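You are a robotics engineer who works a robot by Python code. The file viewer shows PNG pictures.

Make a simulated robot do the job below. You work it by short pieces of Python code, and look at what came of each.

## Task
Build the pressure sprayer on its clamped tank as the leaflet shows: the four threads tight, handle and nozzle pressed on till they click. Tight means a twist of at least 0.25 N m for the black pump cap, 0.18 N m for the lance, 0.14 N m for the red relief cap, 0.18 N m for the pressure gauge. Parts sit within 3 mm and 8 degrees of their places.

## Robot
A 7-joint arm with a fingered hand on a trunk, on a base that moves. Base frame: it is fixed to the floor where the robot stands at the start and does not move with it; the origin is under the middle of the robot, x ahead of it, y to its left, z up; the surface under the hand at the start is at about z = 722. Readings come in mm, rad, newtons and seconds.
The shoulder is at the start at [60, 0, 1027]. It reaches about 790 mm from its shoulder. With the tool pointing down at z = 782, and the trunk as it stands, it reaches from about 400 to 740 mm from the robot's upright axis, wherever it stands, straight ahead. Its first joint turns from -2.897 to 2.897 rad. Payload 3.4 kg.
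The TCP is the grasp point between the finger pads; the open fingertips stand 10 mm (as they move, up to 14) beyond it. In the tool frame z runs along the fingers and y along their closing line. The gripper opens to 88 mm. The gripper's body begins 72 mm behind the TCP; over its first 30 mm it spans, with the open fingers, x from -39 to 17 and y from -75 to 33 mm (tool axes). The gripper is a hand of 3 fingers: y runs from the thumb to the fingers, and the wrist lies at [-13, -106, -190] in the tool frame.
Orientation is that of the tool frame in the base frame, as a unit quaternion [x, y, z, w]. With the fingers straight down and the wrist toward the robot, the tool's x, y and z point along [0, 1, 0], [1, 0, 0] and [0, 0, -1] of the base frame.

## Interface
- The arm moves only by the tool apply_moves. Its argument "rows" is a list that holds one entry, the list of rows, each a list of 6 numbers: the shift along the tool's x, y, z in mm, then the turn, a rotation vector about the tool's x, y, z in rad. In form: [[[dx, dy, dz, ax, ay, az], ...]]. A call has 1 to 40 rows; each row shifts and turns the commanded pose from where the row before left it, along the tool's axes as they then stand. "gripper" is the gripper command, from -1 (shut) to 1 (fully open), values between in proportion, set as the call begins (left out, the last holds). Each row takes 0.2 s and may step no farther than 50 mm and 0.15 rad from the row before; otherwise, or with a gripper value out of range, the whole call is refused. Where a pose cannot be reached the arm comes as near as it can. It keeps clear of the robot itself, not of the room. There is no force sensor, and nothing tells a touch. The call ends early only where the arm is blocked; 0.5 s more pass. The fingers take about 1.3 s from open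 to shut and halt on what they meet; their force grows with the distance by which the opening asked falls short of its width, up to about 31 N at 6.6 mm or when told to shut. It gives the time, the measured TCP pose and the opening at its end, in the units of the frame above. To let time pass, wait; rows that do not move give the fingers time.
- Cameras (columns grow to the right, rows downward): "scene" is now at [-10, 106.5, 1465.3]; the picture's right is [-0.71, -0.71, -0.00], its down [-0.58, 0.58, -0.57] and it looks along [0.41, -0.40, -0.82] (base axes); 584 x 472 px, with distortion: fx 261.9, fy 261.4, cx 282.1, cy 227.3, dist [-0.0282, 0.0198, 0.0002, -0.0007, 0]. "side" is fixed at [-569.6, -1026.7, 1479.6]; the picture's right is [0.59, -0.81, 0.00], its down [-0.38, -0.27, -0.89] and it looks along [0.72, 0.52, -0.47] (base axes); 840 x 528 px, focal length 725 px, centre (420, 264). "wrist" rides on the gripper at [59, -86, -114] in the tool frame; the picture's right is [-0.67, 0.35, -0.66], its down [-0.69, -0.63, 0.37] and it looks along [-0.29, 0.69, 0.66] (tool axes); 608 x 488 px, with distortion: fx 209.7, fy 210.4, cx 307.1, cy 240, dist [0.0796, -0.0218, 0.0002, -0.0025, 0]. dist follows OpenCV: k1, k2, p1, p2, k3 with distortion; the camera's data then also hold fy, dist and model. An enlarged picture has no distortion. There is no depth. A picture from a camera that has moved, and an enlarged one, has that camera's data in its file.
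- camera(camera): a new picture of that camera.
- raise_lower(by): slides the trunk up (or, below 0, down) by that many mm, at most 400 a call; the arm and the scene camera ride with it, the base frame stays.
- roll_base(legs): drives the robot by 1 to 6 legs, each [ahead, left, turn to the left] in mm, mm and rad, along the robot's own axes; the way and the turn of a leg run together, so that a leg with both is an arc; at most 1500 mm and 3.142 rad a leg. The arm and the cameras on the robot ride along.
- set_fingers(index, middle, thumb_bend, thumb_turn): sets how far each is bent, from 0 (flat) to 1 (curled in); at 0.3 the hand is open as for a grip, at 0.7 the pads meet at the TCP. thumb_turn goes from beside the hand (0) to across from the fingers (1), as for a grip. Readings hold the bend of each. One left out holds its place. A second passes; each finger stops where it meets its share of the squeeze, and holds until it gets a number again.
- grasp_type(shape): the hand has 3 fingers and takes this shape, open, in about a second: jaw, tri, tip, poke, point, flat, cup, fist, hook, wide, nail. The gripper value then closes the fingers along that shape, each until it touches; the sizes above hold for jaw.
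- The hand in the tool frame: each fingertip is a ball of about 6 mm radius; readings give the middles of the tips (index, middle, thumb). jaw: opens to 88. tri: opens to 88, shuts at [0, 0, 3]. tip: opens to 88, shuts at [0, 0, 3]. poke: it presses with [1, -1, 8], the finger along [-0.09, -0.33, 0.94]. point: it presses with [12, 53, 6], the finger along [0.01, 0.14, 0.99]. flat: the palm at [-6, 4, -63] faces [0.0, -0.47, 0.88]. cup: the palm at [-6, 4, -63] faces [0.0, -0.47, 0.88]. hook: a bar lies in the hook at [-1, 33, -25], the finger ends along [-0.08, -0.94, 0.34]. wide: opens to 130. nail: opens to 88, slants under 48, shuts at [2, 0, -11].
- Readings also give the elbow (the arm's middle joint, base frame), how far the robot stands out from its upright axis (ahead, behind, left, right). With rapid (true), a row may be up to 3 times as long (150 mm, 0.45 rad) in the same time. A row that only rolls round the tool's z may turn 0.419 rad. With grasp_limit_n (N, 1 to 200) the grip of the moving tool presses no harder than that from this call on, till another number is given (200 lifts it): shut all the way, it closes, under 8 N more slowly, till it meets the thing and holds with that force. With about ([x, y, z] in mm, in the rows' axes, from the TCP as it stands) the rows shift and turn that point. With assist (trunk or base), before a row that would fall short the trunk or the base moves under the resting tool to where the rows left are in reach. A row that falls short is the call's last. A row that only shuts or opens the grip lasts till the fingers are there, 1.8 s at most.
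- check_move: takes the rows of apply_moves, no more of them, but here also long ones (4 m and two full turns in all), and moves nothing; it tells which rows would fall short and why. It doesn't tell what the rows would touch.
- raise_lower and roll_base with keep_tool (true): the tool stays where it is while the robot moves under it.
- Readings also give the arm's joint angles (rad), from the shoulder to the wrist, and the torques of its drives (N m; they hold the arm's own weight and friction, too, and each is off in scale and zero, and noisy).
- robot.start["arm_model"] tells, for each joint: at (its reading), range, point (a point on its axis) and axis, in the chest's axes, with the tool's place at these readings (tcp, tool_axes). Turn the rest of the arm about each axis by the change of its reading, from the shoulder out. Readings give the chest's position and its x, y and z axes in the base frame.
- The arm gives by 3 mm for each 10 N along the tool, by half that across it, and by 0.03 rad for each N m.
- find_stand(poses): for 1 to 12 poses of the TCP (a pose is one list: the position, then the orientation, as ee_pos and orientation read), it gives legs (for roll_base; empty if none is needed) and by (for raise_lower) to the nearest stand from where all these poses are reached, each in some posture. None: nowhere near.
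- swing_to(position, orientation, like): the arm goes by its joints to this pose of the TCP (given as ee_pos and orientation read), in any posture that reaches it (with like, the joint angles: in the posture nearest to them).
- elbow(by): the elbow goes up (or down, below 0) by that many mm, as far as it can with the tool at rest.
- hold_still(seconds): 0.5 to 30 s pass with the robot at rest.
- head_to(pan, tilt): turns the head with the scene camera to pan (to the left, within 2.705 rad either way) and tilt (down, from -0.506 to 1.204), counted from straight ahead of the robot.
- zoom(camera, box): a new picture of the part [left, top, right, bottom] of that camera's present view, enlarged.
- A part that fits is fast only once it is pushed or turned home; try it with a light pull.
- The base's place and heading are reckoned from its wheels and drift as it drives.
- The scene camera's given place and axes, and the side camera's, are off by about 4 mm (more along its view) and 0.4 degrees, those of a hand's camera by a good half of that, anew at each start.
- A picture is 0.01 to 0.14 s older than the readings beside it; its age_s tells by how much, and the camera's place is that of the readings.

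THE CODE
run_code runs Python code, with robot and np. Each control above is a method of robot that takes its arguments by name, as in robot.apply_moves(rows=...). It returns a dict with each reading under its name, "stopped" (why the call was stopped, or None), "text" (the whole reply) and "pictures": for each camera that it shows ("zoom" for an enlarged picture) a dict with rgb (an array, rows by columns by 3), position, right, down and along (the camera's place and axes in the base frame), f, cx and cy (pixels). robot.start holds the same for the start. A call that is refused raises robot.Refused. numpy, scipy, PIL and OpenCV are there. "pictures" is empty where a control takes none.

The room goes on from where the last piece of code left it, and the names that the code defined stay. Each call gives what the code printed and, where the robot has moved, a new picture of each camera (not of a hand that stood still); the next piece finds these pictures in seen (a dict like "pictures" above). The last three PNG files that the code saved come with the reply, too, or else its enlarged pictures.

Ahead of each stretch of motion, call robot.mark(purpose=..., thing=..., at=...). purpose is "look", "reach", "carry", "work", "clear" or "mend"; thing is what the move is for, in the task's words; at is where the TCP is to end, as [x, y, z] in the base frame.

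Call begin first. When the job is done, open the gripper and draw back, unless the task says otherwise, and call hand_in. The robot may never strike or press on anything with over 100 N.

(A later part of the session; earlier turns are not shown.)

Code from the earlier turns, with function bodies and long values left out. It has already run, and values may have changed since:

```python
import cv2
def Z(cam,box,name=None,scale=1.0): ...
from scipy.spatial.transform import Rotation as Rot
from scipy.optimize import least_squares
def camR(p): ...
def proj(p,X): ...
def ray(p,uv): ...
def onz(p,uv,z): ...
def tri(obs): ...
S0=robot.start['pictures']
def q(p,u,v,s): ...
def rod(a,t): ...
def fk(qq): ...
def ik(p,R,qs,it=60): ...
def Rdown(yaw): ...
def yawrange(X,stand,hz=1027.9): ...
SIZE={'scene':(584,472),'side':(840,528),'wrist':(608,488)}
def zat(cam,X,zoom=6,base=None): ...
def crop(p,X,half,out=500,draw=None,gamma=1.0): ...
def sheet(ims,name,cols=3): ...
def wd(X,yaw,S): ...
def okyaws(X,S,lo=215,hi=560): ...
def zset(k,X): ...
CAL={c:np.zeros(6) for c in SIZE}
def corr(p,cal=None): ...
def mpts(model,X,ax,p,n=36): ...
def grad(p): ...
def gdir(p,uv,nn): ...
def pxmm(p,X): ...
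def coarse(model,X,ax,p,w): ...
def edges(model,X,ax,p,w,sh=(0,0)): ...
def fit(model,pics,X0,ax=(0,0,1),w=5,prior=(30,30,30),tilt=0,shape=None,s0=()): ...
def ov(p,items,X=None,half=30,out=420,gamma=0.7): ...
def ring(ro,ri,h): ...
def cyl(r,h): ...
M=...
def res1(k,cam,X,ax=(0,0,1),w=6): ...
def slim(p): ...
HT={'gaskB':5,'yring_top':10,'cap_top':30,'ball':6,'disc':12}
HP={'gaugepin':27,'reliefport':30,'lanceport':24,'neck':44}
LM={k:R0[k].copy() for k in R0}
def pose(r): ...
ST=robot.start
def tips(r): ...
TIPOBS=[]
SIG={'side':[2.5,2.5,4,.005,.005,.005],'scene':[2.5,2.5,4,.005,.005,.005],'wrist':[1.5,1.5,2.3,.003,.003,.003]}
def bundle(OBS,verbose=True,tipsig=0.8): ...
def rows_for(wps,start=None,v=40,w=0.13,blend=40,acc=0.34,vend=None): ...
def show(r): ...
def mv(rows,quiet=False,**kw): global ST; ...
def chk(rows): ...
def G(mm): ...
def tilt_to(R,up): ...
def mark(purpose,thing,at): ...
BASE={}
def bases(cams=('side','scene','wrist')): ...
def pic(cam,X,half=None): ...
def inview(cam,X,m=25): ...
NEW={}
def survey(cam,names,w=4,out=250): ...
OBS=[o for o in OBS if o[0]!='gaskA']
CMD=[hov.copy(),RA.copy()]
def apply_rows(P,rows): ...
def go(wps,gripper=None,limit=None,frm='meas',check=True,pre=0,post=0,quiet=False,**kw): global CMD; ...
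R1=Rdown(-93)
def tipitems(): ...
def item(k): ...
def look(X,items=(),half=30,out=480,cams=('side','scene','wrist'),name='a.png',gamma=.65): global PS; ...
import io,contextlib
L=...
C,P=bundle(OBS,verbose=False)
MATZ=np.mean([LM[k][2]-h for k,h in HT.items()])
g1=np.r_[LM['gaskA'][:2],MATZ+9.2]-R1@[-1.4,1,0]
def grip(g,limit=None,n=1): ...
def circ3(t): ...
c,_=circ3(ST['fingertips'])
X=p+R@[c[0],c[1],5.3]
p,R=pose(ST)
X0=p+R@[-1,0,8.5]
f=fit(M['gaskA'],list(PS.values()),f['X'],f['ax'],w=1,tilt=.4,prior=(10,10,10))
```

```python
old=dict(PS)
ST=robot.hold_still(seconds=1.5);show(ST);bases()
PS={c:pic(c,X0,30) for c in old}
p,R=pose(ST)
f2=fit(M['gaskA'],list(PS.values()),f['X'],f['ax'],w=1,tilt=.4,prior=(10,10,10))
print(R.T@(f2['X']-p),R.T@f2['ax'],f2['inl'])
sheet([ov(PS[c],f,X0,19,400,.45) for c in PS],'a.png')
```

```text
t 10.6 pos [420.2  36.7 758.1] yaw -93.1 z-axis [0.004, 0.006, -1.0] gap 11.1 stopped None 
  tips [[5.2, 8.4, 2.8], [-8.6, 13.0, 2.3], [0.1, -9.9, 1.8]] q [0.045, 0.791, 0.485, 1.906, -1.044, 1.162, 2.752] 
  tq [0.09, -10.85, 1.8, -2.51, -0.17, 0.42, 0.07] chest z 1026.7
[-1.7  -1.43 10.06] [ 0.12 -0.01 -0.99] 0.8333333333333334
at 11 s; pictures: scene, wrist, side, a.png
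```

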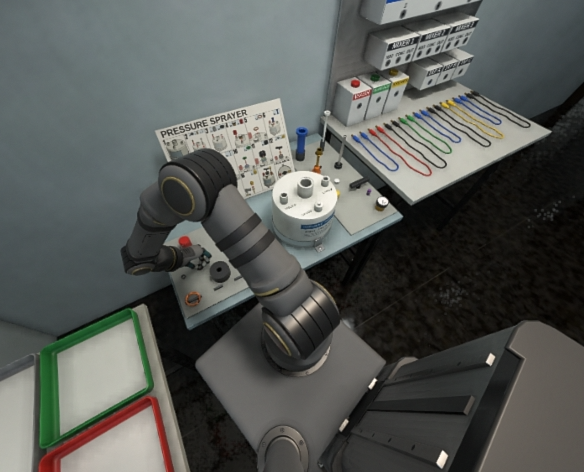

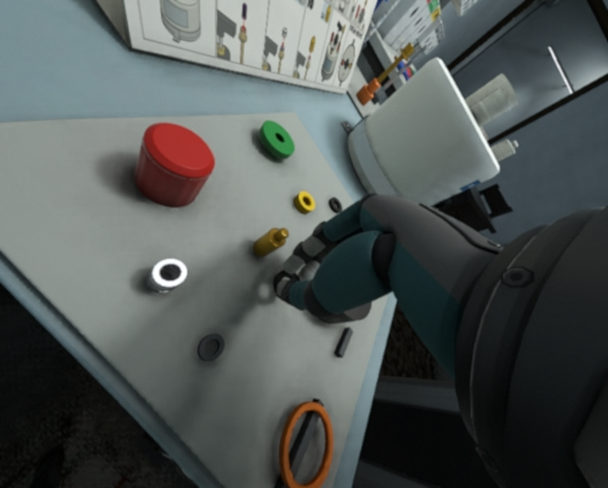

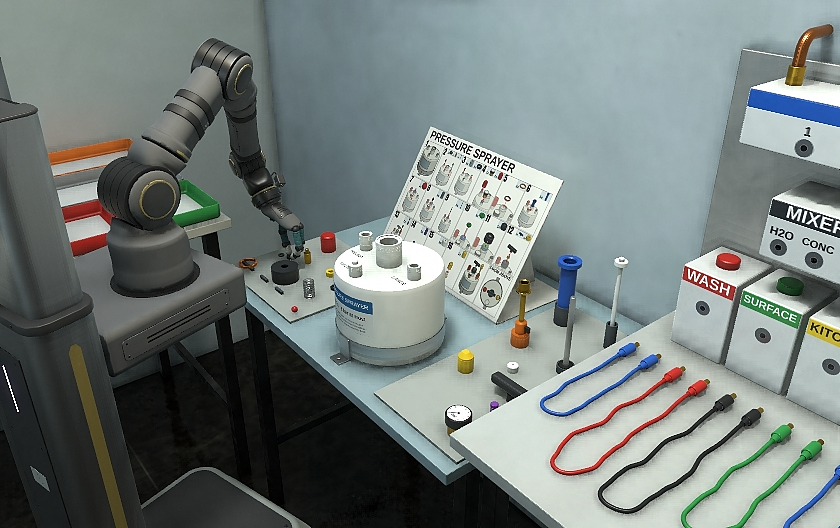

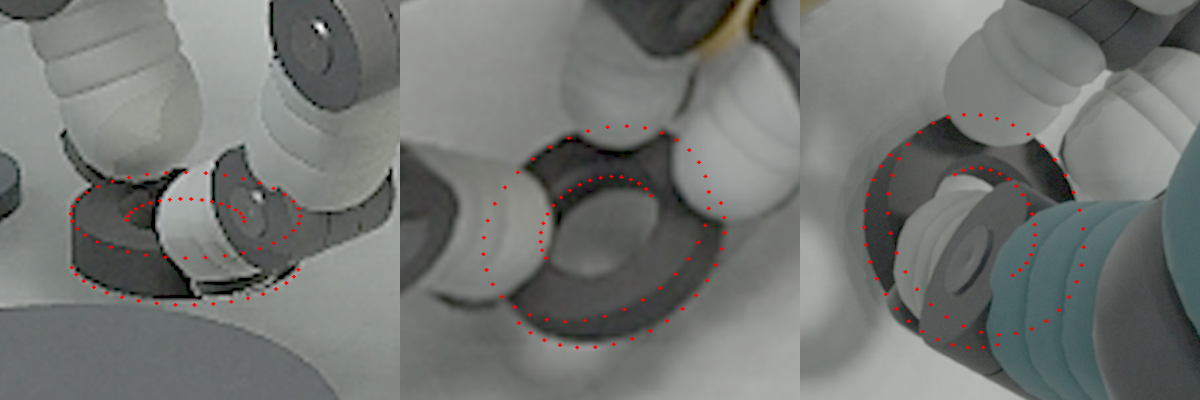

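```python
def sethold(f):
    global HP_,HA_
    p,R=pose(ST);HP_=R.T@(f['X']-p);HA_=R.T@f['ax'];print('in hand',HP_,HA_.round(3).tolist(),'inl %.2f'%f['inl'])
def held():
    p,R=pose(ST);return p+R@HP_,R@HA_
def pose_for(X,yaw,up=(0,0,1)):
    R=Rdown(yaw) if np.isscalar(yaw) else yaw
    a=R@HA_;c=np.cross(a,up);s=np.linalg.norm(c)
    if s>1e-9:R=Rot.from_rotvec(c/s*np.arcsin(s)).as_matrix()@R
    return np.array(X,float)-R@HP_,R
sethold(f2)
tgt=LM['gaugepin']
pf,Rf=pose_for(tgt+[0,0,4.8+6],-55)
go([(p+[0,-15,110],Rdown(-88)),((375,-130,975),Rdown(-68)),(pf+[0,0,40],Rf),(pf,Rf)],frm='cmd',blend=[70,70,25],v=38,vend=.2)
bases()
X,a=held();look(X-[0,0,8],[dict(X=X,ax=a,model=M['gaskA']),item('gaugepin')],26)
```

```text
in hand [-1.7  -1.43 10.06] [0.121, -0.006, -0.993] inl 0.83
t 15.3 pos [ 255.9 -293.8  929.6] yaw -55.0 z-axis [0.092, 0.079, -0.993] gap 0.1 stopped None 
  tips [[6.1, 1.6, 2.3], [-8.7, 3.3, 3.6], [-1.6, -3.5, 1.3]] q [0.119, -0.281, -0.948, 2.421, -0.14, 0.269, 0.003] 
  tq [-0.35, -1.05, 0.97, -4.65, 0.15, -0.52, 0.03] chest z 1026.6
  rows 17 meas-goal [0.75 1.16 0.68] [0.29 0.19 0.  ] meas-cmd [0.75 1.16 0.67] [0.29 0.19 0.  ]
at 16 s; pictures: scene, wrist, side, a.png
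```

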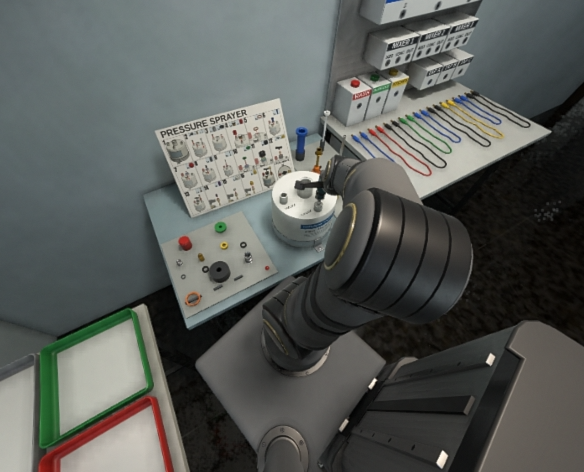

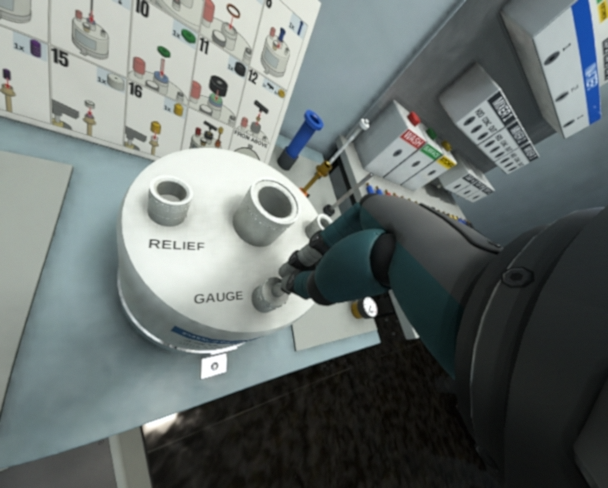

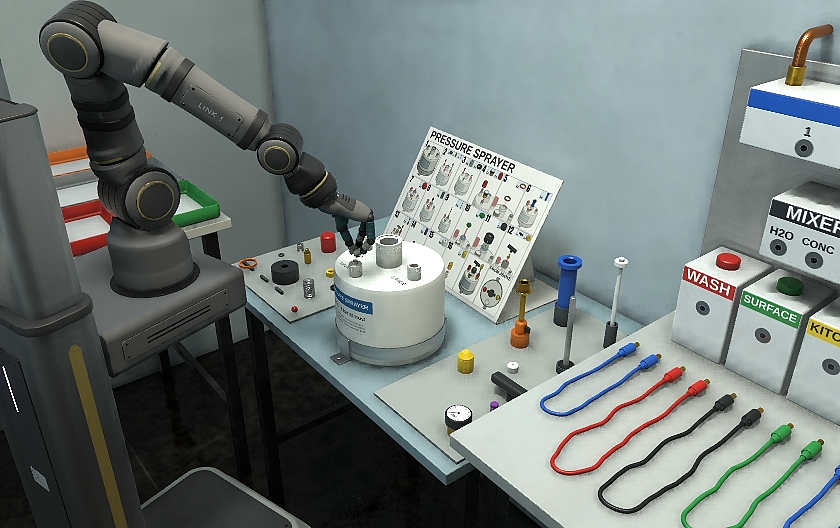

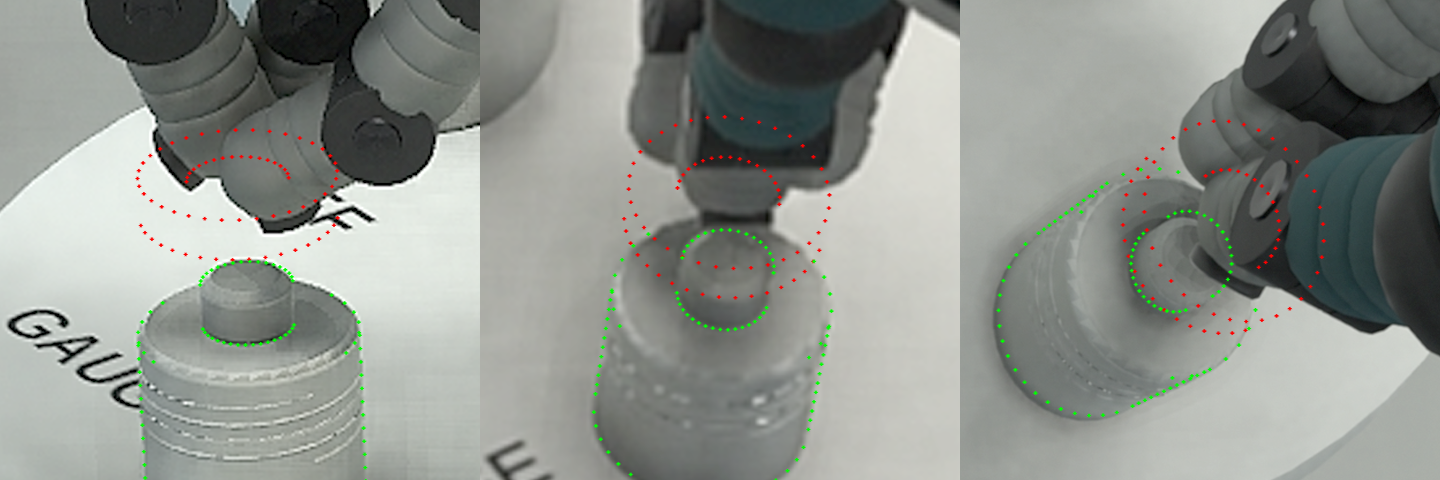

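```python
Xg=onz(corr(BASE['scene']),(205,269),MATZ+4.8);print(Xg)
ps=[pic('scene',Xg),pic('side',Xg)]
f=fit(M['gaskA'],ps[0],Xg,w=5,prior=(10,10,.01));print(f['X'],f['inl']);LM['gaskA']=f['X']
OBS=[o for o in OBS if o[0]!='gaskA'];HT.pop('gaskA')
its=[f]+[item(k) for k in['poppet_top','spS_top','cap_top','oring','spL_top','red_top','yring_top','gaskB','ball']]
sheet([ov(p,its,Xg,120,640) for p in ps],'a.png')
with contextlib.redirect_stdout(io.StringIO()):L=survey('wrist',['gaugepin','reliefport','neck','barrel','dip','lance_top'],w=2)
sheet(L,'b.png',6)
```

```text
[409.08  28.95 730.98]
[409.05  28.09 730.98] 0.8472222222222222
at 21 s; pictures: a.png, b.png
```

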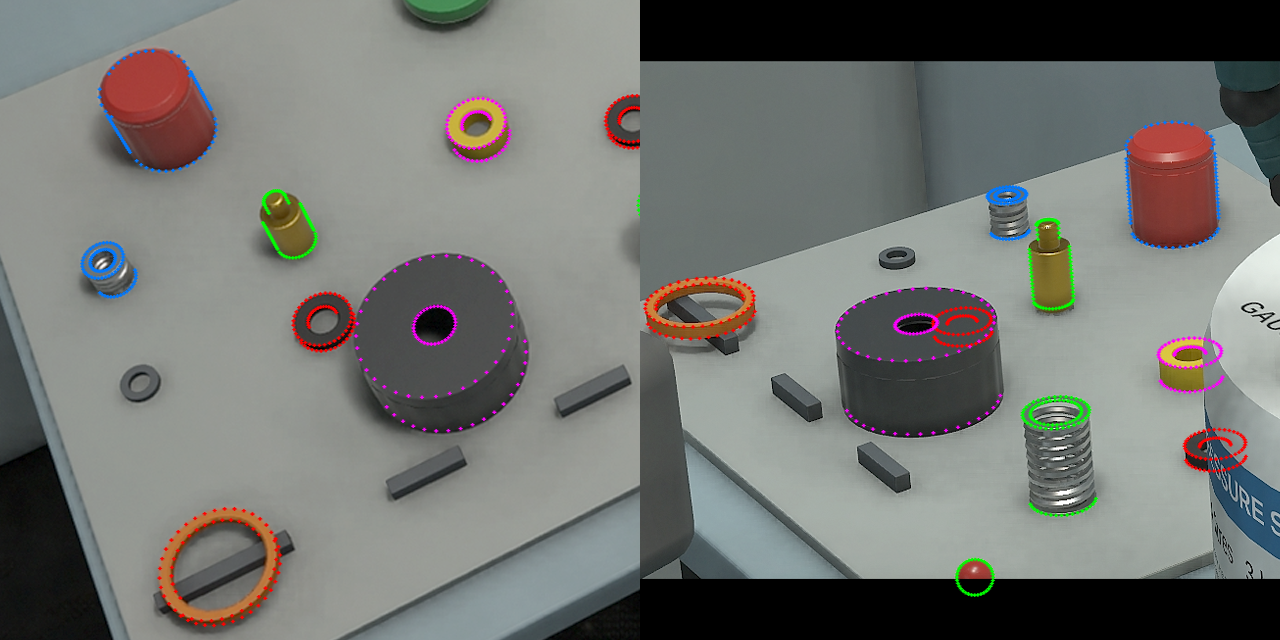

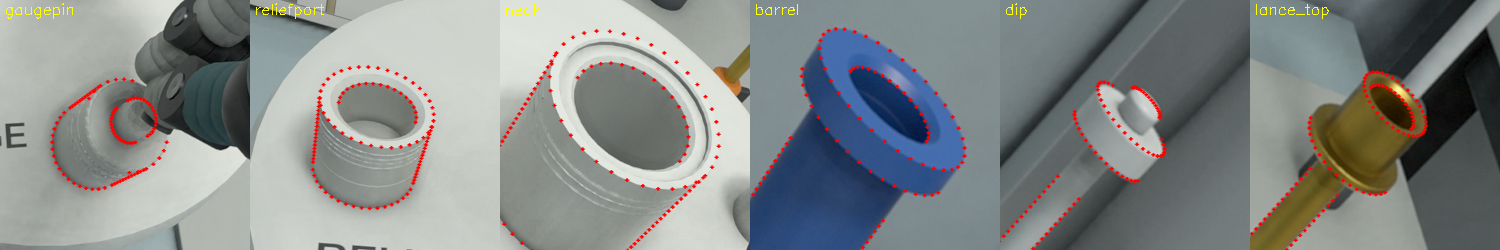

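```python
for k in['gaugepin','reliefport','neck','barrel','dip','lance_top']:OBS.append(NEW[k,'wrist']+(3,))
C,P=bundle(OBS,verbose=False);CAL.update(C);LM.update(P)
for c in C:print(c,C[c][:3],np.degrees(C[c][3:]))
MATZ=np.mean([LM[k][2]-h for k,h in HT.items()]);print(MATZ,{k:LM[k] for k in['gaugepin','reliefport','neck','lanceport','dip','gaskB']})
B=LM['gaskB'];R1=Rdown(-55)
mark('mend','black seal for the gauge',B)
p,R=pose(ST)
go([(p+[10,15,35],R1),((375,-150,945),R1),(B+[0,0,55],R1)],frm='cmd',gripper=G(40),blend=[30,70])
ST=robot.grasp_type(shape='nail');show(ST);print(ST['bend'])
```

```text
side [-2.12  1.23 -1.39] [ 0.03 -0.27 -0.08]
scene [-3.94  1.7   0.94] [ 0.12 -0.01  0.16]
wrist [3.97 1.26 2.12] [-0.1   0.16 -0.09]
726.3374240274422 {'gaugepin': array([ 254.17, -293.74,  907.89]), 'reliefport': array([ 342.63, -244.19,  910.13]), 'neck': array([ 323.33, -313.35,  924.78]), 'lanceport': array([ 303.93, -382.42,  904.88]), 'dip': array([ 526.61, -660.83,  910.18]), 'gaskB': array([ 394.92, -111.21,  730.91])}
t 24.9 pos [ 394.5 -109.   785.8] yaw -55.1 z-axis [0.001, 0.004, -1.0] gap 39.3 stopped None 
  tips [[4.8, 26.5, 3.2], [-8.4, 26.1, 3.4], [0.1, -25.6, 1.7]] q [0.49, 0.403, 0.37, 2.414, -1.824, 0.595, 2.498] 
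  tq [0.43, -8.32, 0.51, -2.26, -0.22, 0.34, 0.1] chest z 1026.6
  rows 11 meas-goal [-0.42  2.21 -0.11] [ 0.25 -0.04 -0.09] meas-cmd [-0.42  2.21 -0.11] [ 0.25 -0.04 -0.09]
t 25.8 pos [ 394.4 -109.1  785.8] yaw -55.1 z-axis [0.001, 0.004, -1.0] gap 75.8 stopped None 
  tips [[1.1, 48.3, 1.8], [-6.8, -3.3, -37.3], [-0.4, -48.2, 2.2]] q [0.492, 0.403, 0.37, 2.416, -1.824, 0.595, 2.498] 
  tq [0.13, -7.69, 0.69, -2.49, -0.15, 0.35, 0.07] chest z 1026.6
[0.32, 0.91, 0.34, 0.98]
at 26 s; pictures: scene, wrist, side
```

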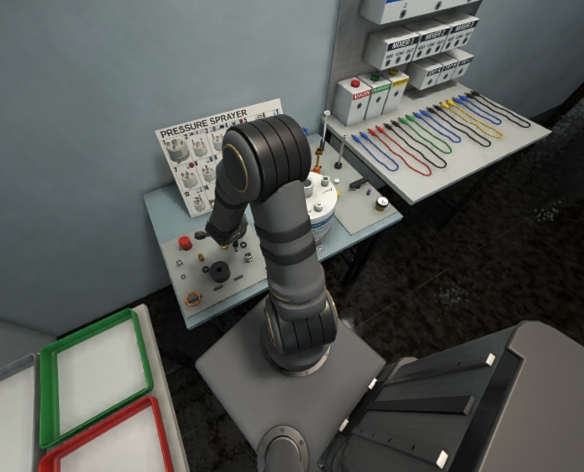

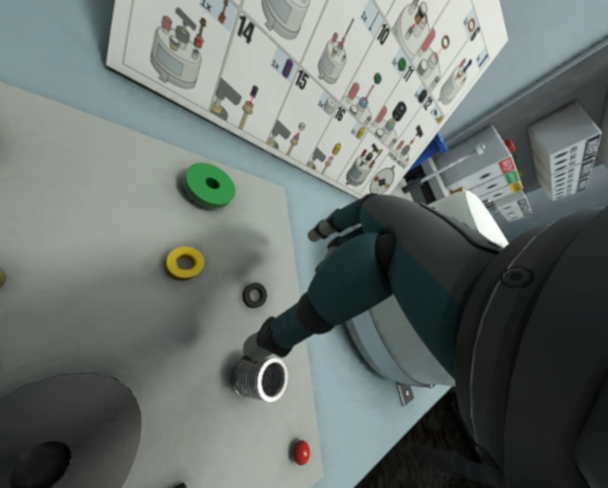

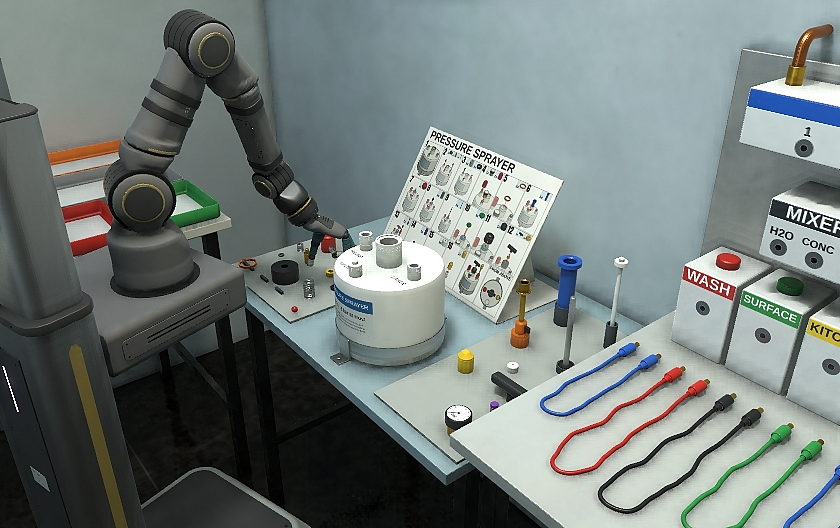

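```python
go([(B+[-.5,-1.5,22],R1)],frm='cmd',gripper=G(31),v=12,post=1)
bases()
p,R=pose(ST)
look(p+[0,0,-2],[item('gaskB')]+tipitems(),40,cams=('scene','wrist'),out=600)
print(ST['bend'])
```

```text
t 29.7 pos [ 395.1 -112.9  752.5] yaw -55.1 z-axis [0.001, 0.004, -1.0] gap 31.1 stopped None 
  tips [[0.7, 20.2, -10.5], [-6.6, -4.5, -40.0], [0.7, -24.3, -13.0]] q [0.487, 0.545, 0.349, 2.386, -1.997, 0.653, 2.655] 
  tq [0.11, -8.62, 0.87, -1.94, -0.13, 0.39, 0.06] chest z 1026.6
  rows 6 meas-goal [ 0.68 -0.19 -0.41] [ 0.25 -0.04 -0.09] meas-cmd [ 0.68 -0.19 -0.41] [ 0.25 -0.04 -0.09]
[0.68, 0.93, 0.43, 1.0]
at 30 s; pictures: scene, wrist, side, a.png
```

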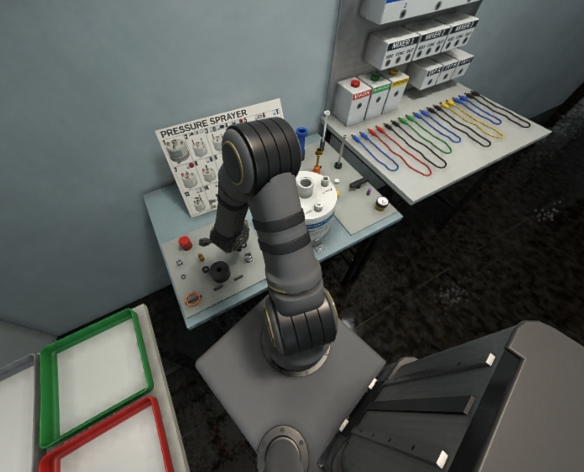

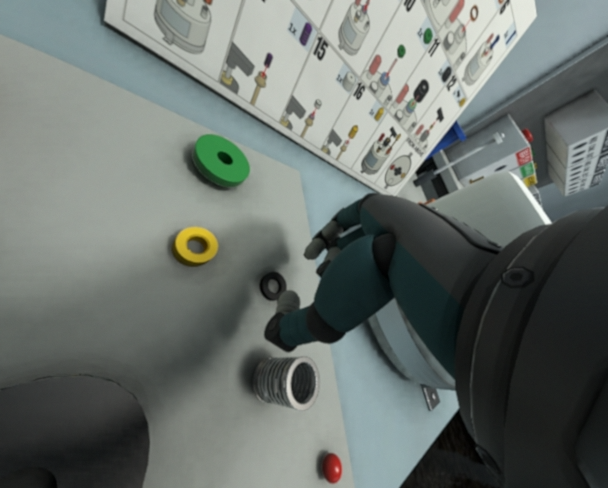

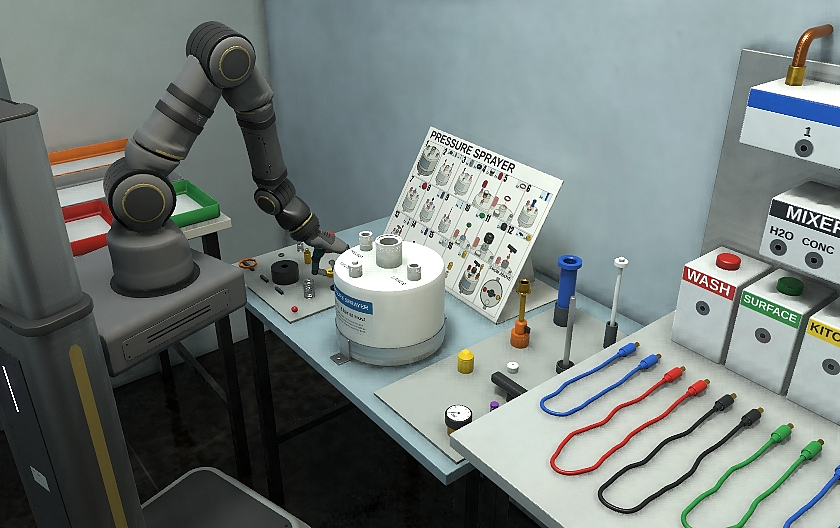

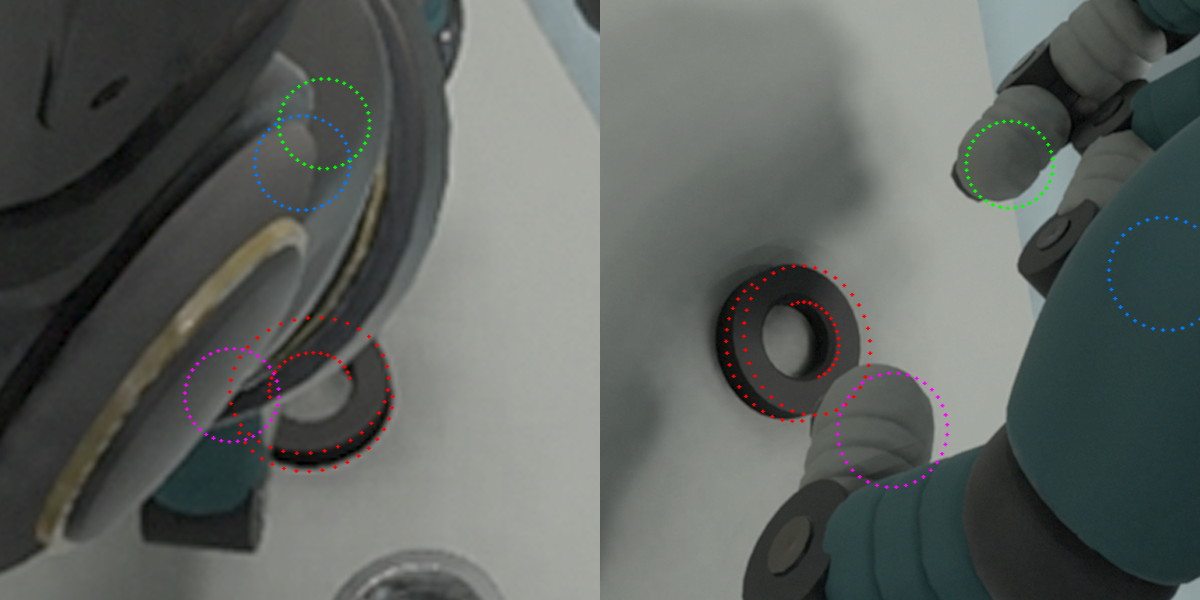

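```python
L=survey('wrist',['gaskB','green','yring_top','spL_top','ball','cap_top'],w=3)
sheet(L,'a.png',6)
for k in['gaskB','green','yring_top','spL_top','ball']:OBS.append(NEW[k,'wrist']+(4,))
C,P=bundle(OBS)
```

```text
gaskB wrist [ 0.69  1.09 -0.71] inl 0.96
green wrist [ 3.43 -0.64 -3.52] inl 0.62
yring_top wrist [ 0.86  1.12 -0.91] inl 0.92
spL_top wrist [1.11 1.95 0.83] inl 0.66
side [-2.45  1.05 -0.74] [ 0.03 -0.29 -0.09]
scene [-4.23  1.45  1.37] [ 0.13 -0.03  0.15]
wrist [4.06 1.03 2.33] [-0.07  0.16 -0.1 ]
ball [ 277.64 -108.89  732.93] si0.18 sc0.15 wr0.19 wr1.14
barrel [ 556.35 -555.04  859.9 ] si0.02 sc0.07 wr0.07
cap_top [364.43   3.16 756.96] si0.05 sc0.13 wr0.15
dip [ 526.49 -660.8   910.21] si0.13 sc0.08 wr0.12
disc [ 359.76 -553.51  738.23] si0.03 sc0.05
filter [ 236.76 -588.45  749.84] si0.11 sc0.04 wr0.07
gaskB [ 395.02 -111.41  731.08] sc0.09 wr0.04 wr0.06 wr0.08
gauge [ 169.07 -564.7   764.48] si0.02 sc0.10 wr0.10
gaugepin [ 254.34 -293.77  907.96] si0.06 sc0.12 wr0.16 wr0.08 wr0.11 wr0.20
green [497.02 -98.67 742.05] sc0.13 wr0.12 wr0.13 wr0.09 wr0.05
lance_top [ 441.02 -522.6   855.98] si0.02 sc0.07 wr0.08
lanceport [ 304.04 -382.43  904.94] si0.09 sc0.13 wr0.05
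neck [ 323.44 -313.41  924.84] si0.10 sc0.15 wr0.15 wr0.12 wr0.15
oring [354.03 108.4  737.96] si0.06 sc0.03 wr0.04
poppet_top [445.4   15.05 761.89] si0.11 sc0.29 wr0.10 wr0.03
red_top [521.24  21.99 765.79] si0.04 sc0.22 wr0.17 wr0.14 wr0.06
reliefport [ 342.75 -244.3   910.21] si0.07 sc0.24 wr0.10 wr0.23
spL_top [340.98 -88.38 760.81] si0.02 sc0.07 wr0.12 wr0.30
spS_top [481.64  73.15 741.75] si0.04 sc0.05 wr0.15 wr0.11 wr0.16
yring_top [434.26 -64.59 736.03] sc0.16 wr0.05 wr0.06 wr0.15 wr0.07
tips [-0.04 -0.24 -0.04  0.2  -0.41  0.14  0.3   0.73 -0.15  0.93 -0.29  1.62  0.3  -0.18  1.22  0.32]
view 1 [-0.41  0.18 -0.18] [ 0.   -0.04 -0.01]
view 2 [ 0.39 -0.21  0.39] [ 0.01  0.02 -0.04]
view 3 [ 0.11 -0.44 -0.02] [ 0.06 -0.05 -0.12]
view 4 [0.19 0.03 0.1 ] [ 0.11 -0.49 -0.03]
at 30 s; pictures: a.png
```

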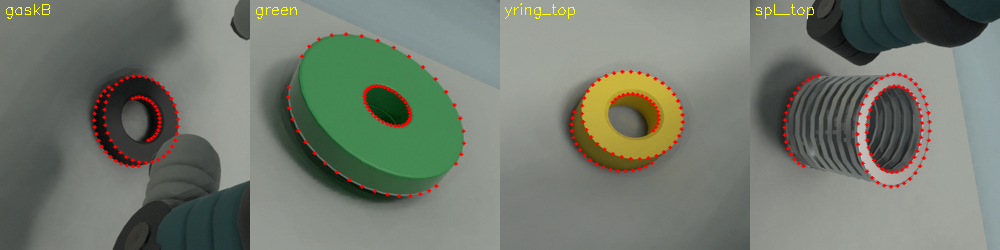

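```python
OBS=[o for o in OBS if not(o[0]=='ball' and o[3]==4)]
def rel(r,pc):
    p,R=pose(r);return R.T@(np.array(pc['position'])-p),camR(pc)@R
t0,Q0=rel(robot.start,S0['wrist'])
r=robot.camera(camera='wrist');print(r['text'][:400])
t,Q=rel(ST,r['pictures']['wrist']);print(t0,t,np.degrees(Rot.from_matrix(Q@Q0.T).as_rotvec()))
a=cv2.cvtColor(S0['wrist']['rgb'],cv2.COLOR_RGB2GRAY).astype(np.float32);b=cv2.cvtColor(r['pictures']['wrist']['rgb'],cv2.COLOR_RGB2GRAY).astype(np.float32)
for box in[(490,255,545,300),(440,300,490,370)]:
    A=a[box[1]:box[3],box[0]:box[2]];Bb=b[box[1]:box[3],box[0]:box[2]];print(cv2.phaseCorrelate(A,Bb,cv2.createHanningWindow(A.shape[::-1],cv2.CV_32F)))
pw=corr(BASE['wrist']);print({k:v for k,v in slim(PS['wrist']).items() if k in('f','cx','cy','raw')},BASE['wrist']['position'],camR(BASE['wrist']))
z=crop(PS['wrist'],LM['gaskB'],25,500,gamma=.65)
# same crop made from the plain picture
u,v=np.meshgrid(np.arange(500),np.arange(500));d=np.stack([(u-z['cx'])/z['f'],(v-z['cy'])/z['f'],np.ones_like(u)],-1).reshape(-1,3)@camR(z)
uv=proj(pw,pw['position']+100*d).reshape(500,500,2).astype(np.float32)
im=cv2.remap(pw['rgb'],uv[...,0],uv[...,1],cv2.INTER_CUBIC);im=(255*(im/255.)**.65).astype(np.uint8)
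sheet([z['rgb'],im],'a.png')
```

```text
taken
[  58.34  -84.94 -113.5 ] [  58.9   -86.69 -113.34] [-0.2   0.02  0.02]
((-0.15504459897280398, 0.4310109183942785), 0.747851052460847)
((-0.3459558281480213, -0.09666190912323458), 0.4068438720703125)
{'f': 811.8, 'cx': 352.6, 'cy': 99.5, 'raw': (array([393.7,  -8.6, 866.3]), array([[-0.35, -0.67,  0.65],
       [-0.92,  0.12, -0.37],
       [ 0.17, -0.73, -0.66]]))} [393.7  -8.6 866.3] [[-0.35 -0.67  0.65]
 [-0.92  0.12 -0.37]
 [ 0.17 -0.73 -0.66]]
at 30 s; pictures: a.png
```

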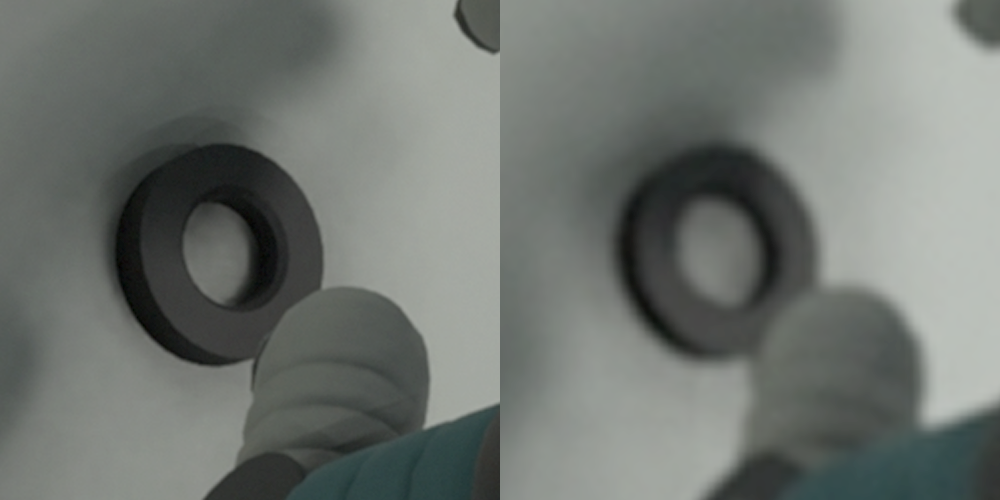

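```python
OBS=[(k,p,uv,(-1 if v==0 and p['cam']=='wrist' else v)) for k,p,uv,v in OBS]
RELS=[rel(robot.start,S0['wrist']),rel(ST,BASE['wrist']),(np.array([59,-86,-114.]),Q0)]
def bundle(OBS,verbose=True,tipsig=0.8):
    names=sorted({o[0] for o in OBS});cams=['side','scene','wrist']
    vs=sorted({(o[1]['cam'],o[3]) for o in OBS if o[3]!=0})
    x0=np.r_[np.concatenate([CAL[c] for c in cams]),np.concatenate([LM[n] for n in names]),np.zeros(6*len(vs))];n0=18+3*len(names)
    def un(x):return {c:x[6*i:6*i+6] for i,c in enumerate(cams)},{n:x[18+3*i:21+3*i] for i,n in enumerate(names)},{v:x[n0+6*i:n0+6*i+6] for i,v in enumerate(vs)}
    pre=[(k,p['cam'],p['raw'][0],p['raw'][1],np.array([(uv[0]-p['cx'])/p['f'],(uv[1]-p['cy'])/p['f']]),v) for k,p,uv,v in OBS+[(X,p,uv,-1 if p['cam']=='wrist' else 0) for X,p,uv in TIPOBS]]
    def res(x):
        C,P,V=un(x);r=[];RR={}
        for k,cam,o,R,n,v in pre:
            if (cam,v) not in RR:
                c=C[cam]+(V[cam,v] if v!=0 else 0);RR[cam,v]=(c[:3],Rot.from_rotvec(c[3:]).as_matrix())
            t,Q=RR[cam,v];X=P[k] if isinstance(k,str) else k
            c=Q@(R@(X-o)-t);r.append((c[:2]-n*c[2])/(0.15 if isinstance(k,str) else tipsig))
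        r+= [C[c]/SIG[c] for c in cams]+[V[v]/[.6,.6,.6,.002,.002,.002] for v in vs]
        for H in(HT,HP):
            z=np.array([P[k][2]-h for k,h in H.items() if k in P]);r.append((z-z.mean())/0.5)
        return np.concatenate(r)
    o=least_squares(res,x0,loss='soft_l1',x_scale=np.r_[np.tile([1,1,1,.002,.002,.002],3),np.ones(3*len(names)),np.tile([1,1,1,.002,.002,.002],len(vs))]);C,P,V=un(o.x);r=res(o.x)
    if verbose:
        for c in cams:print(c,C[c][:3],np.degrees(C[c][3:]))
        print('max res',np.abs(r[:2*len(OBS)]).max()*.15,'tips',r[2*len(OBS):2*len(pre)]*tipsig)
        for v in vs:print('view',v,V[v][:3],np.degrees(V[v][3:]))
    return C,P,V
C,P,V=bundle(OBS);CAL.update(C);LM.update(P)
print({k:LM[k].round(1).tolist() for k in['gaskB','gaugepin','neck','cap_top']})
VC={c:np.zeros(6) for c in SIZE}
_corr=corr
def corr(p,cal=None):return _corr(p,CAL[p['cam']]+VC[p['cam']] if cal is None else cal)
def bases(cams=('side','scene','wrist')):
    for c in cams:
        BASE[c]=robot.camera(camera=c)['pictures'][c];BASE[c]['cam']=c
        if c!='side':VC[c]=np.zeros(6)
    if 'wrist' in cams:RELS.append(rel(ST,BASE['wrist']))
def handeye():
    t=np.mean([a[0] for a in RELS],0);Q=Rot.from_matrix([a[1] for a in RELS]).mean().as_matrix();c=CAL['wrist']
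    return t+c[:3]@Q,Rot.from_rotvec(c[3:]).as_matrix()@Q
def tcp():
    """tool pose from the located wrist camera"""
    b=corr(BASE['wrist']);t,Q=handeye();R=camR(b).T@Q;return b['position']-R@t,R
def locate(cam,names,w=3,sig=(.7,.002),out=200):
    with contextlib.redirect_stdout(io.StringIO()):
        names=[k for k in names if inview(cam,LM[k])];L=survey(cam,names,w=w,out=out)
    def res(x):
        r=[]
        for k in names:
            _,p,uv=NEW[k,cam];c=_corr(p,CAL[cam]+x);r.append((proj(c,LM[k])[0]-uv)/pxmm(c,LM[k])/.15)
        return np.concatenate(r+[x/np.repeat(sig,3)])
    x=least_squares(res,np.zeros(6),loss='soft_l1',x_scale=[1,1,1,.002,.002,.002]).x;VC[cam]=x;r=res(x)*.15
    print('locate',cam,x[:3],np.degrees(x[3:]),{k:round(float(np.hypot(*r[2*i:2*i+2])),2) for i,k in enumerate(names)})
    return L
def tipsW():p,R=tcp();return p+np.array(ST['fingertips'])@R.T
def tipitems():return [dict(X=t,ax=(0,0,1),model=[('b',6,0)]) for t in tipsW()]
locate('wrist',['gaskB','green','yring_top','spL_top'])
p,R=tcp();print(p,R[:,2],pose(ST)[0],CMD[0],handeye()[0])
look(p+[0,0,-2],[item('gaskB')]+tipitems(),40,cams=('wrist',),out=600)
```

```text
side [-0.58  1.81 -2.94] [ 0.   -0.2  -0.04]
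scene [-2.89  2.   -0.16] [0.12 0.06 0.22]
wrist [4.34 1.77 1.76] [-0.07  0.13 -0.07]
max res 0.25685830705980095 tips [ 0.09 -0.27  0.06  0.17 -0.29 -0.04  0.34  0.2  -0.16  0.38 -0.11  0.52 -0.25 -0.13  0.41  0.32]
view ('wrist', -1) [-0.4   0.26 -0.26] [-0.13  0.    0.02]
view ('wrist', 1) [-0.55  0.59 -0.24] [-0.03  0.02  0.01]
view ('wrist', 2) [ 0.3  -0.06  0.56] [ 0.01  0.08 -0.01]
view ('wrist', 3) [ 0.32 -1.01 -0.28] [ 0.08  0.02 -0.05]
view ('wrist', 4) [0.58 0.09 0.53] [ 0.   -0.07 -0.  ]
{'gaskB': [394.6, -110.9, 730.8], 'gaugepin': [253.8, -293.9, 908.0], 'neck': [323.1, -313.4, 924.9], 'cap_top': [363.6, 3.8, 756.8]}
locate wrist [0.6  0.11 0.54] [ 0.   -0.06 -0.01] {'gaskB': 0.03, 'green': 0.03, 'yring_top': 0.04, 'spL_top': 0.03}
[ 394.84 -113.1   752.38] [ 0.  0. -1.] [ 395.1 -112.9  752.5] [ 394.42 -112.71  752.91] [  54.12  -84.27 -114.65]
at 30 s; pictures: a.png
```

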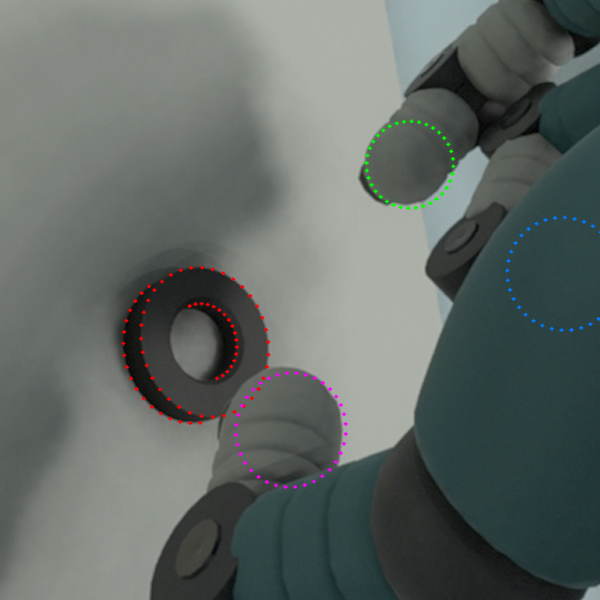

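```python
def bases(cams=('side','scene','wrist')):
    for c in cams:
        BASE[c]=robot.camera(camera=c)['pictures'][c];BASE[c]['cam']=c
        if c!='side':VC[c]=np.zeros(6)
    if 'wrist' in cams:
        RELS.append(rel(ST,BASE['wrist']));t,Q=handeye();p,R=pose(ST);b=BASE['wrist'];Rr=camR(b)
        VC['wrist']=np.r_[Rr@(p+R@t-b['position']),Rot.from_matrix(Q@R.T@Rr.T).as_rotvec()]-CAL['wrist']
def locate(cam,names,w=3,sig=None,out=200):
    sig=sig or ((.4,.0015) if cam=='wrist' else (1.,.002));x0=VC[cam].copy()
    with contextlib.redirect_stdout(io.StringIO()):
        names=[k for k in names if inview(cam,LM[k])];L=survey(cam,names,w=w,out=out)
    def res(x):
        r=[]
        for k in names:
            _,p,uv=NEW[k,cam];c=_corr(p,CAL[cam]+x0+x);r.append((proj(c,LM[k])[0]-uv)/pxmm(c,LM[k])/.15)
        return np.concatenate(r+[x/np.repeat(sig,3)])
    x=least_squares(res,np.zeros(6),loss='soft_l1',x_scale=[1,1,1,.002,.002,.002]).x;VC[cam]=x0+x;r=res(x)*.15
    print('locate',cam,x[:3],np.degrees(x[3:]),{k:round(float(np.hypot(*r[2*i:2*i+2])),2) for i,k in enumerate(names)})
    return L
MATZ=np.mean([LM[k][2]-h for k,h in HT.items()]);print(MATZ)
p,R=tcp();B=LM['gaskB']
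g=np.r_[B[:2],MATZ-4.3]-R@[0.9,-1.8,0];d=g-p;print(d)
pr,Rr=pose(ST)
go([(pr+[d[0],d[1],-14],Rr),(pr+d,Rr)],v=8,blend=5,vend=.25)
bases();locate('wrist',['gaskB','green','yring_top','spL_top'])
p,R=tcp();print(p,R.T@(B-p))
look(B,[item('gaskB')]+tipitems(),35,cams=('scene','wrist'),out=500)
```

```text
726.2306375657798
[  0.04   0.21 -30.46]
t 31.8 pos [ 395.7 -111.2  721.3] yaw -55.1 z-axis [0.001, 0.004, -1.0] gap 32.0 stopped None 
  tips [[0.6, 22.1, -11.3], [-7.3, -3.2, -39.8], [1.2, -22.2, -11.7]] q [0.482, 0.679, 0.335, 2.342, -2.11, 0.712, 2.754] 
  tq [-0.02, -9.64, 1.25, -1.33, -0.09, 0.48, 0.09] chest z 1026.6
  rows 7 meas-goal [ 0.56  1.49 -0.74] [0. 0. 0.] meas-cmd [ 1.26  1.44 -1.15] [ 0.25 -0.04 -0.09]
locate wrist [1.13 0.03 0.24] [-0.01 -0.04  0.04] {'gaskB': 0.03, 'green': 0.03, 'yring_top': 0.06, 'spL_top': 0.03}
[ 395.29 -112.22  721.94] [ 0.2  -1.51 -8.83]
at 32 s; pictures: scene, wrist, side, a.png
```

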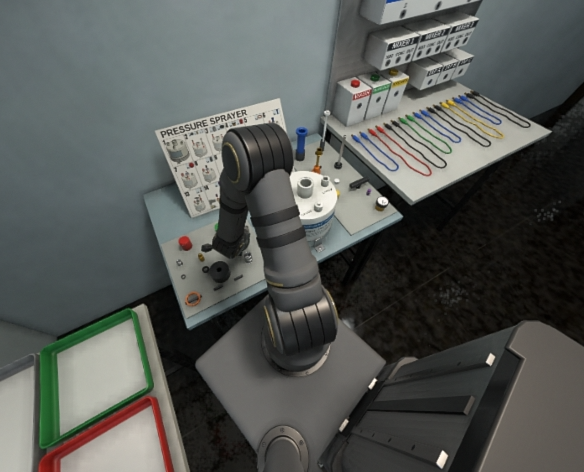

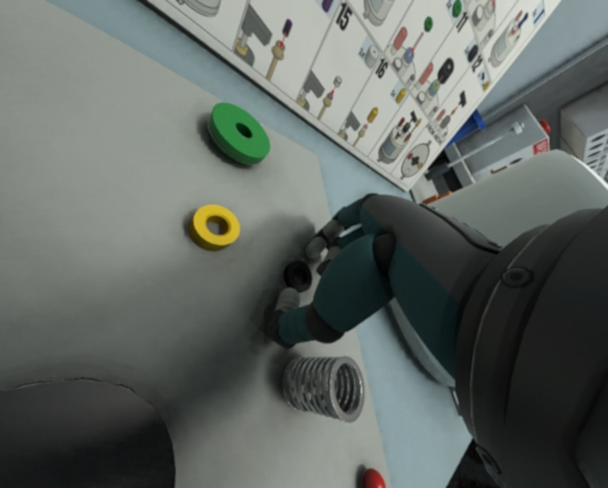

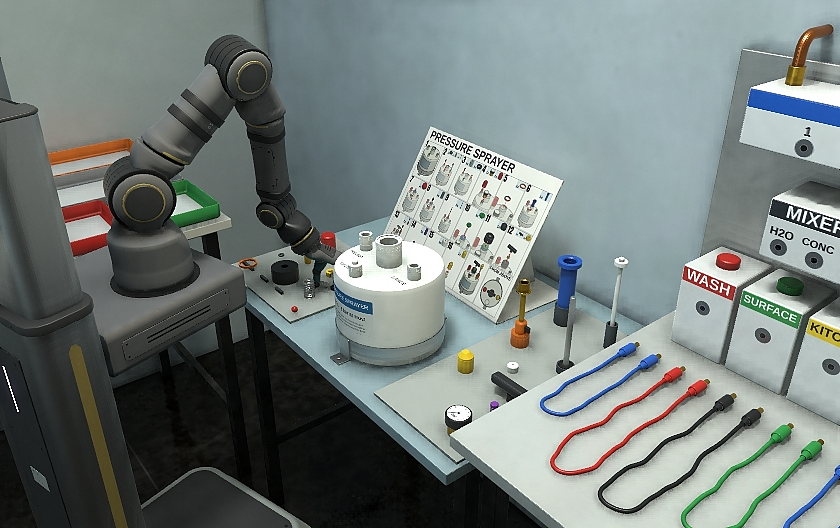

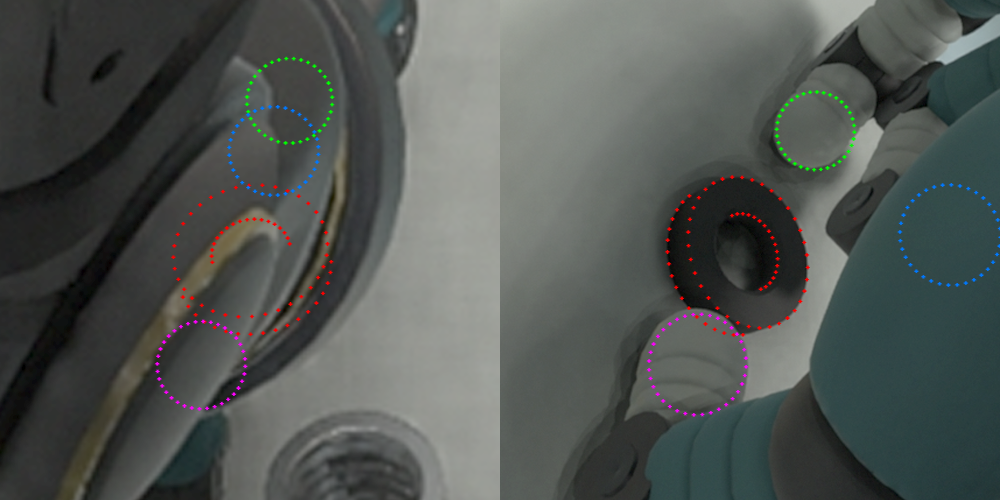

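```python
def step(d,n=1,rv=(0,0,0),quiet=False,**kw):
    """small move in base axes from the commanded pose"""
    global CMD
    rows=[];p,R=CMD
    for i in range(n):
        Rn=Rot.from_rotvec(np.array(rv)/n).as_matrix()@R
        rows.append([float(x) for x in np.r_[R.T@np.array(d,float)/n,Rot.from_matrix(R.T@Rn).as_rotvec()]]);R=Rn
    mv(rows,quiet=quiet,**kw);CMD=apply_rows(CMD,rows)
step(R@[-0.7,-1.3,1.0])
grip(-1,5)
mark('carry','black seal for the gauge',LM['gaugepin']+[0,0,-4])
step([0,0,24],3)
bases()
p,R=tcp();X0=p+R@[0.9,0,-9]
look(X0,[],24,cams=('scene','wrist'),out=500,gamma=.5)
```

```text
t 32.3 pos [ 393.4 -112.4  722. ] yaw -55.1 z-axis [0.005, 0.004, -1.0] gap 32.0 stopped None 
  tips [[0.6, 22.1, -11.3], [-7.3, -3.2, -39.8], [1.2, -22.2, -11.7]] q [0.482, 0.682, 0.337, 2.347, -2.117, 0.717, 2.763] 
  tq [0.43, -8.69, 1.05, -1.33, -0.17, 0.51, 0.1] chest z 1026.6
t 33.9 pos [ 393.3 -110.8  723.6] yaw -54.9 z-axis [0.001, 0.003, -1.0] gap 16.7 stopped None 
  tips [[1.5, 13.5, -10.2], [-7.3, -2.2, -45.3], [2.5, -16.0, -10.4]] q [0.482, 0.681, 0.337, 2.347, -2.115, 0.716, 2.759] 
  tq [0.42, -9.3, 0.56, -1.89, -0.02, 0.39, 0.02] chest z 1026.7
t 35.2 pos [ 393.4 -111.9  746. ] yaw -55.2 z-axis [0.003, 0.005, -1.0] gap 15.7 stopped None 
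  tips [[1.5, 13.5, -10.2], [-7.2, -3.1, -46.9], [2.5, -16.0, -10.4]] q [0.487, 0.574, 0.349, 2.382, -2.026, 0.67, 2.683] 
  tq [0.04, -9.0, 0.92, -1.97, -0.07, 0.34, 0.02] chest z 1026.6
at 35 s; pictures: scene, wrist, side, a.png
```

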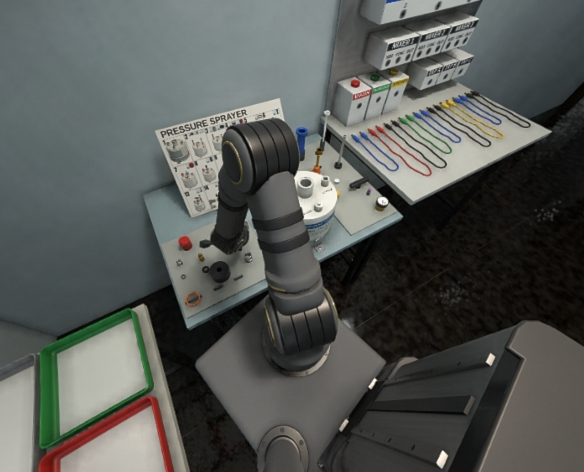

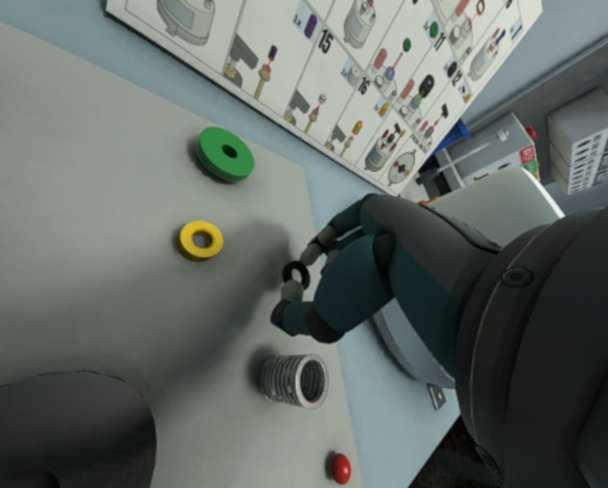

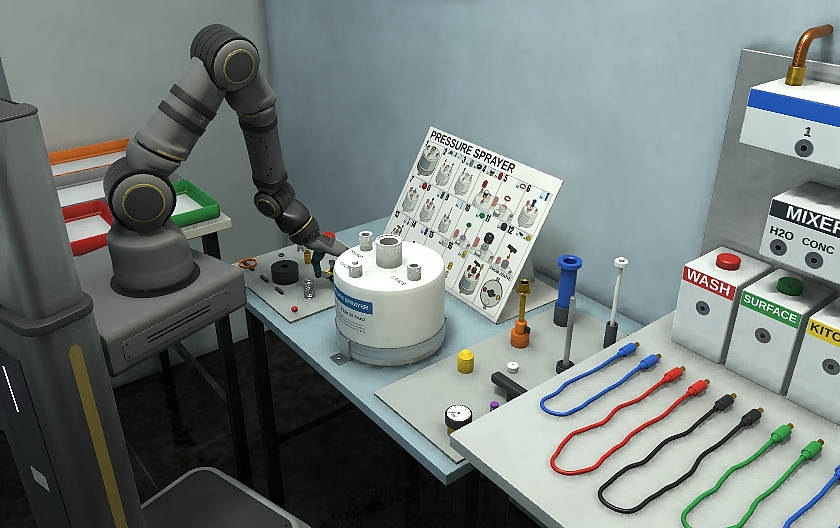

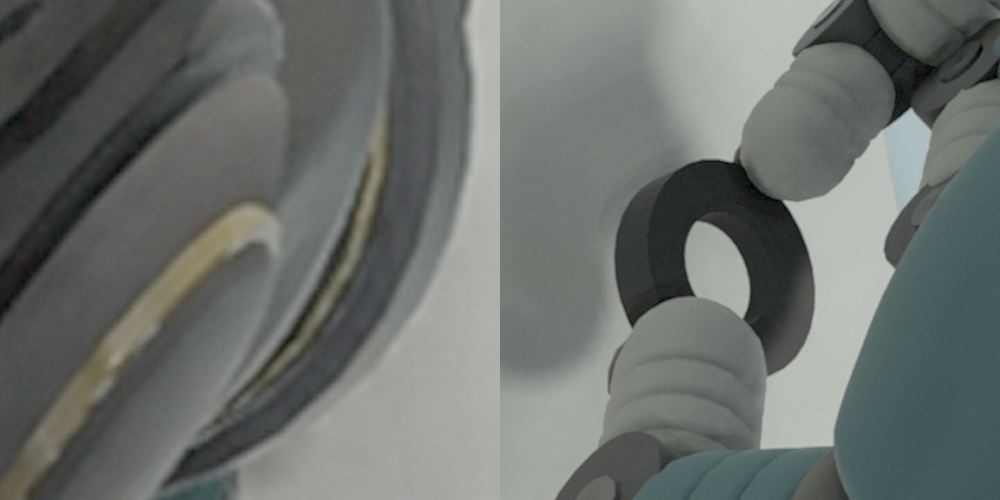

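```python
def sethold(f):
    global HP_,HA_
    p,R=tcp();HP_=R.T@(f['X']-p);HA_=R.T@f['ax'];print('in hand',HP_,HA_.round(3).tolist(),'inl %.2f'%f['inl'])
def held():
    p,R=tcp();return p+R@HP_,R@HA_
M['gask']=[('c',10.75,0,'a'),('c',10.75,-4.8,'n'),('c',5.5,-.9,(-70,70)),('c',5.5,-4.0,(110,250))]
f=fit(M['gask'],PS['wrist'],p+R@[1.5,-1.2,-7.5],-R[:,2],w=3,tilt=.4,prior=(3,3,3))
f=fit(M['gask'],PS['wrist'],f['X'],f['ax'],w=1,tilt=.4,prior=(3,3,3))
sethold(f)
sheet([ov(PS['wrist'],[f]+tipitems(),f['X'],22,600,.45)],'a.png')
```

```text
in hand [ 0.96 -1.58 -7.62] [-0.033, 0.042, -0.999] inl 0.90
at 35 s; pictures: a.png
```

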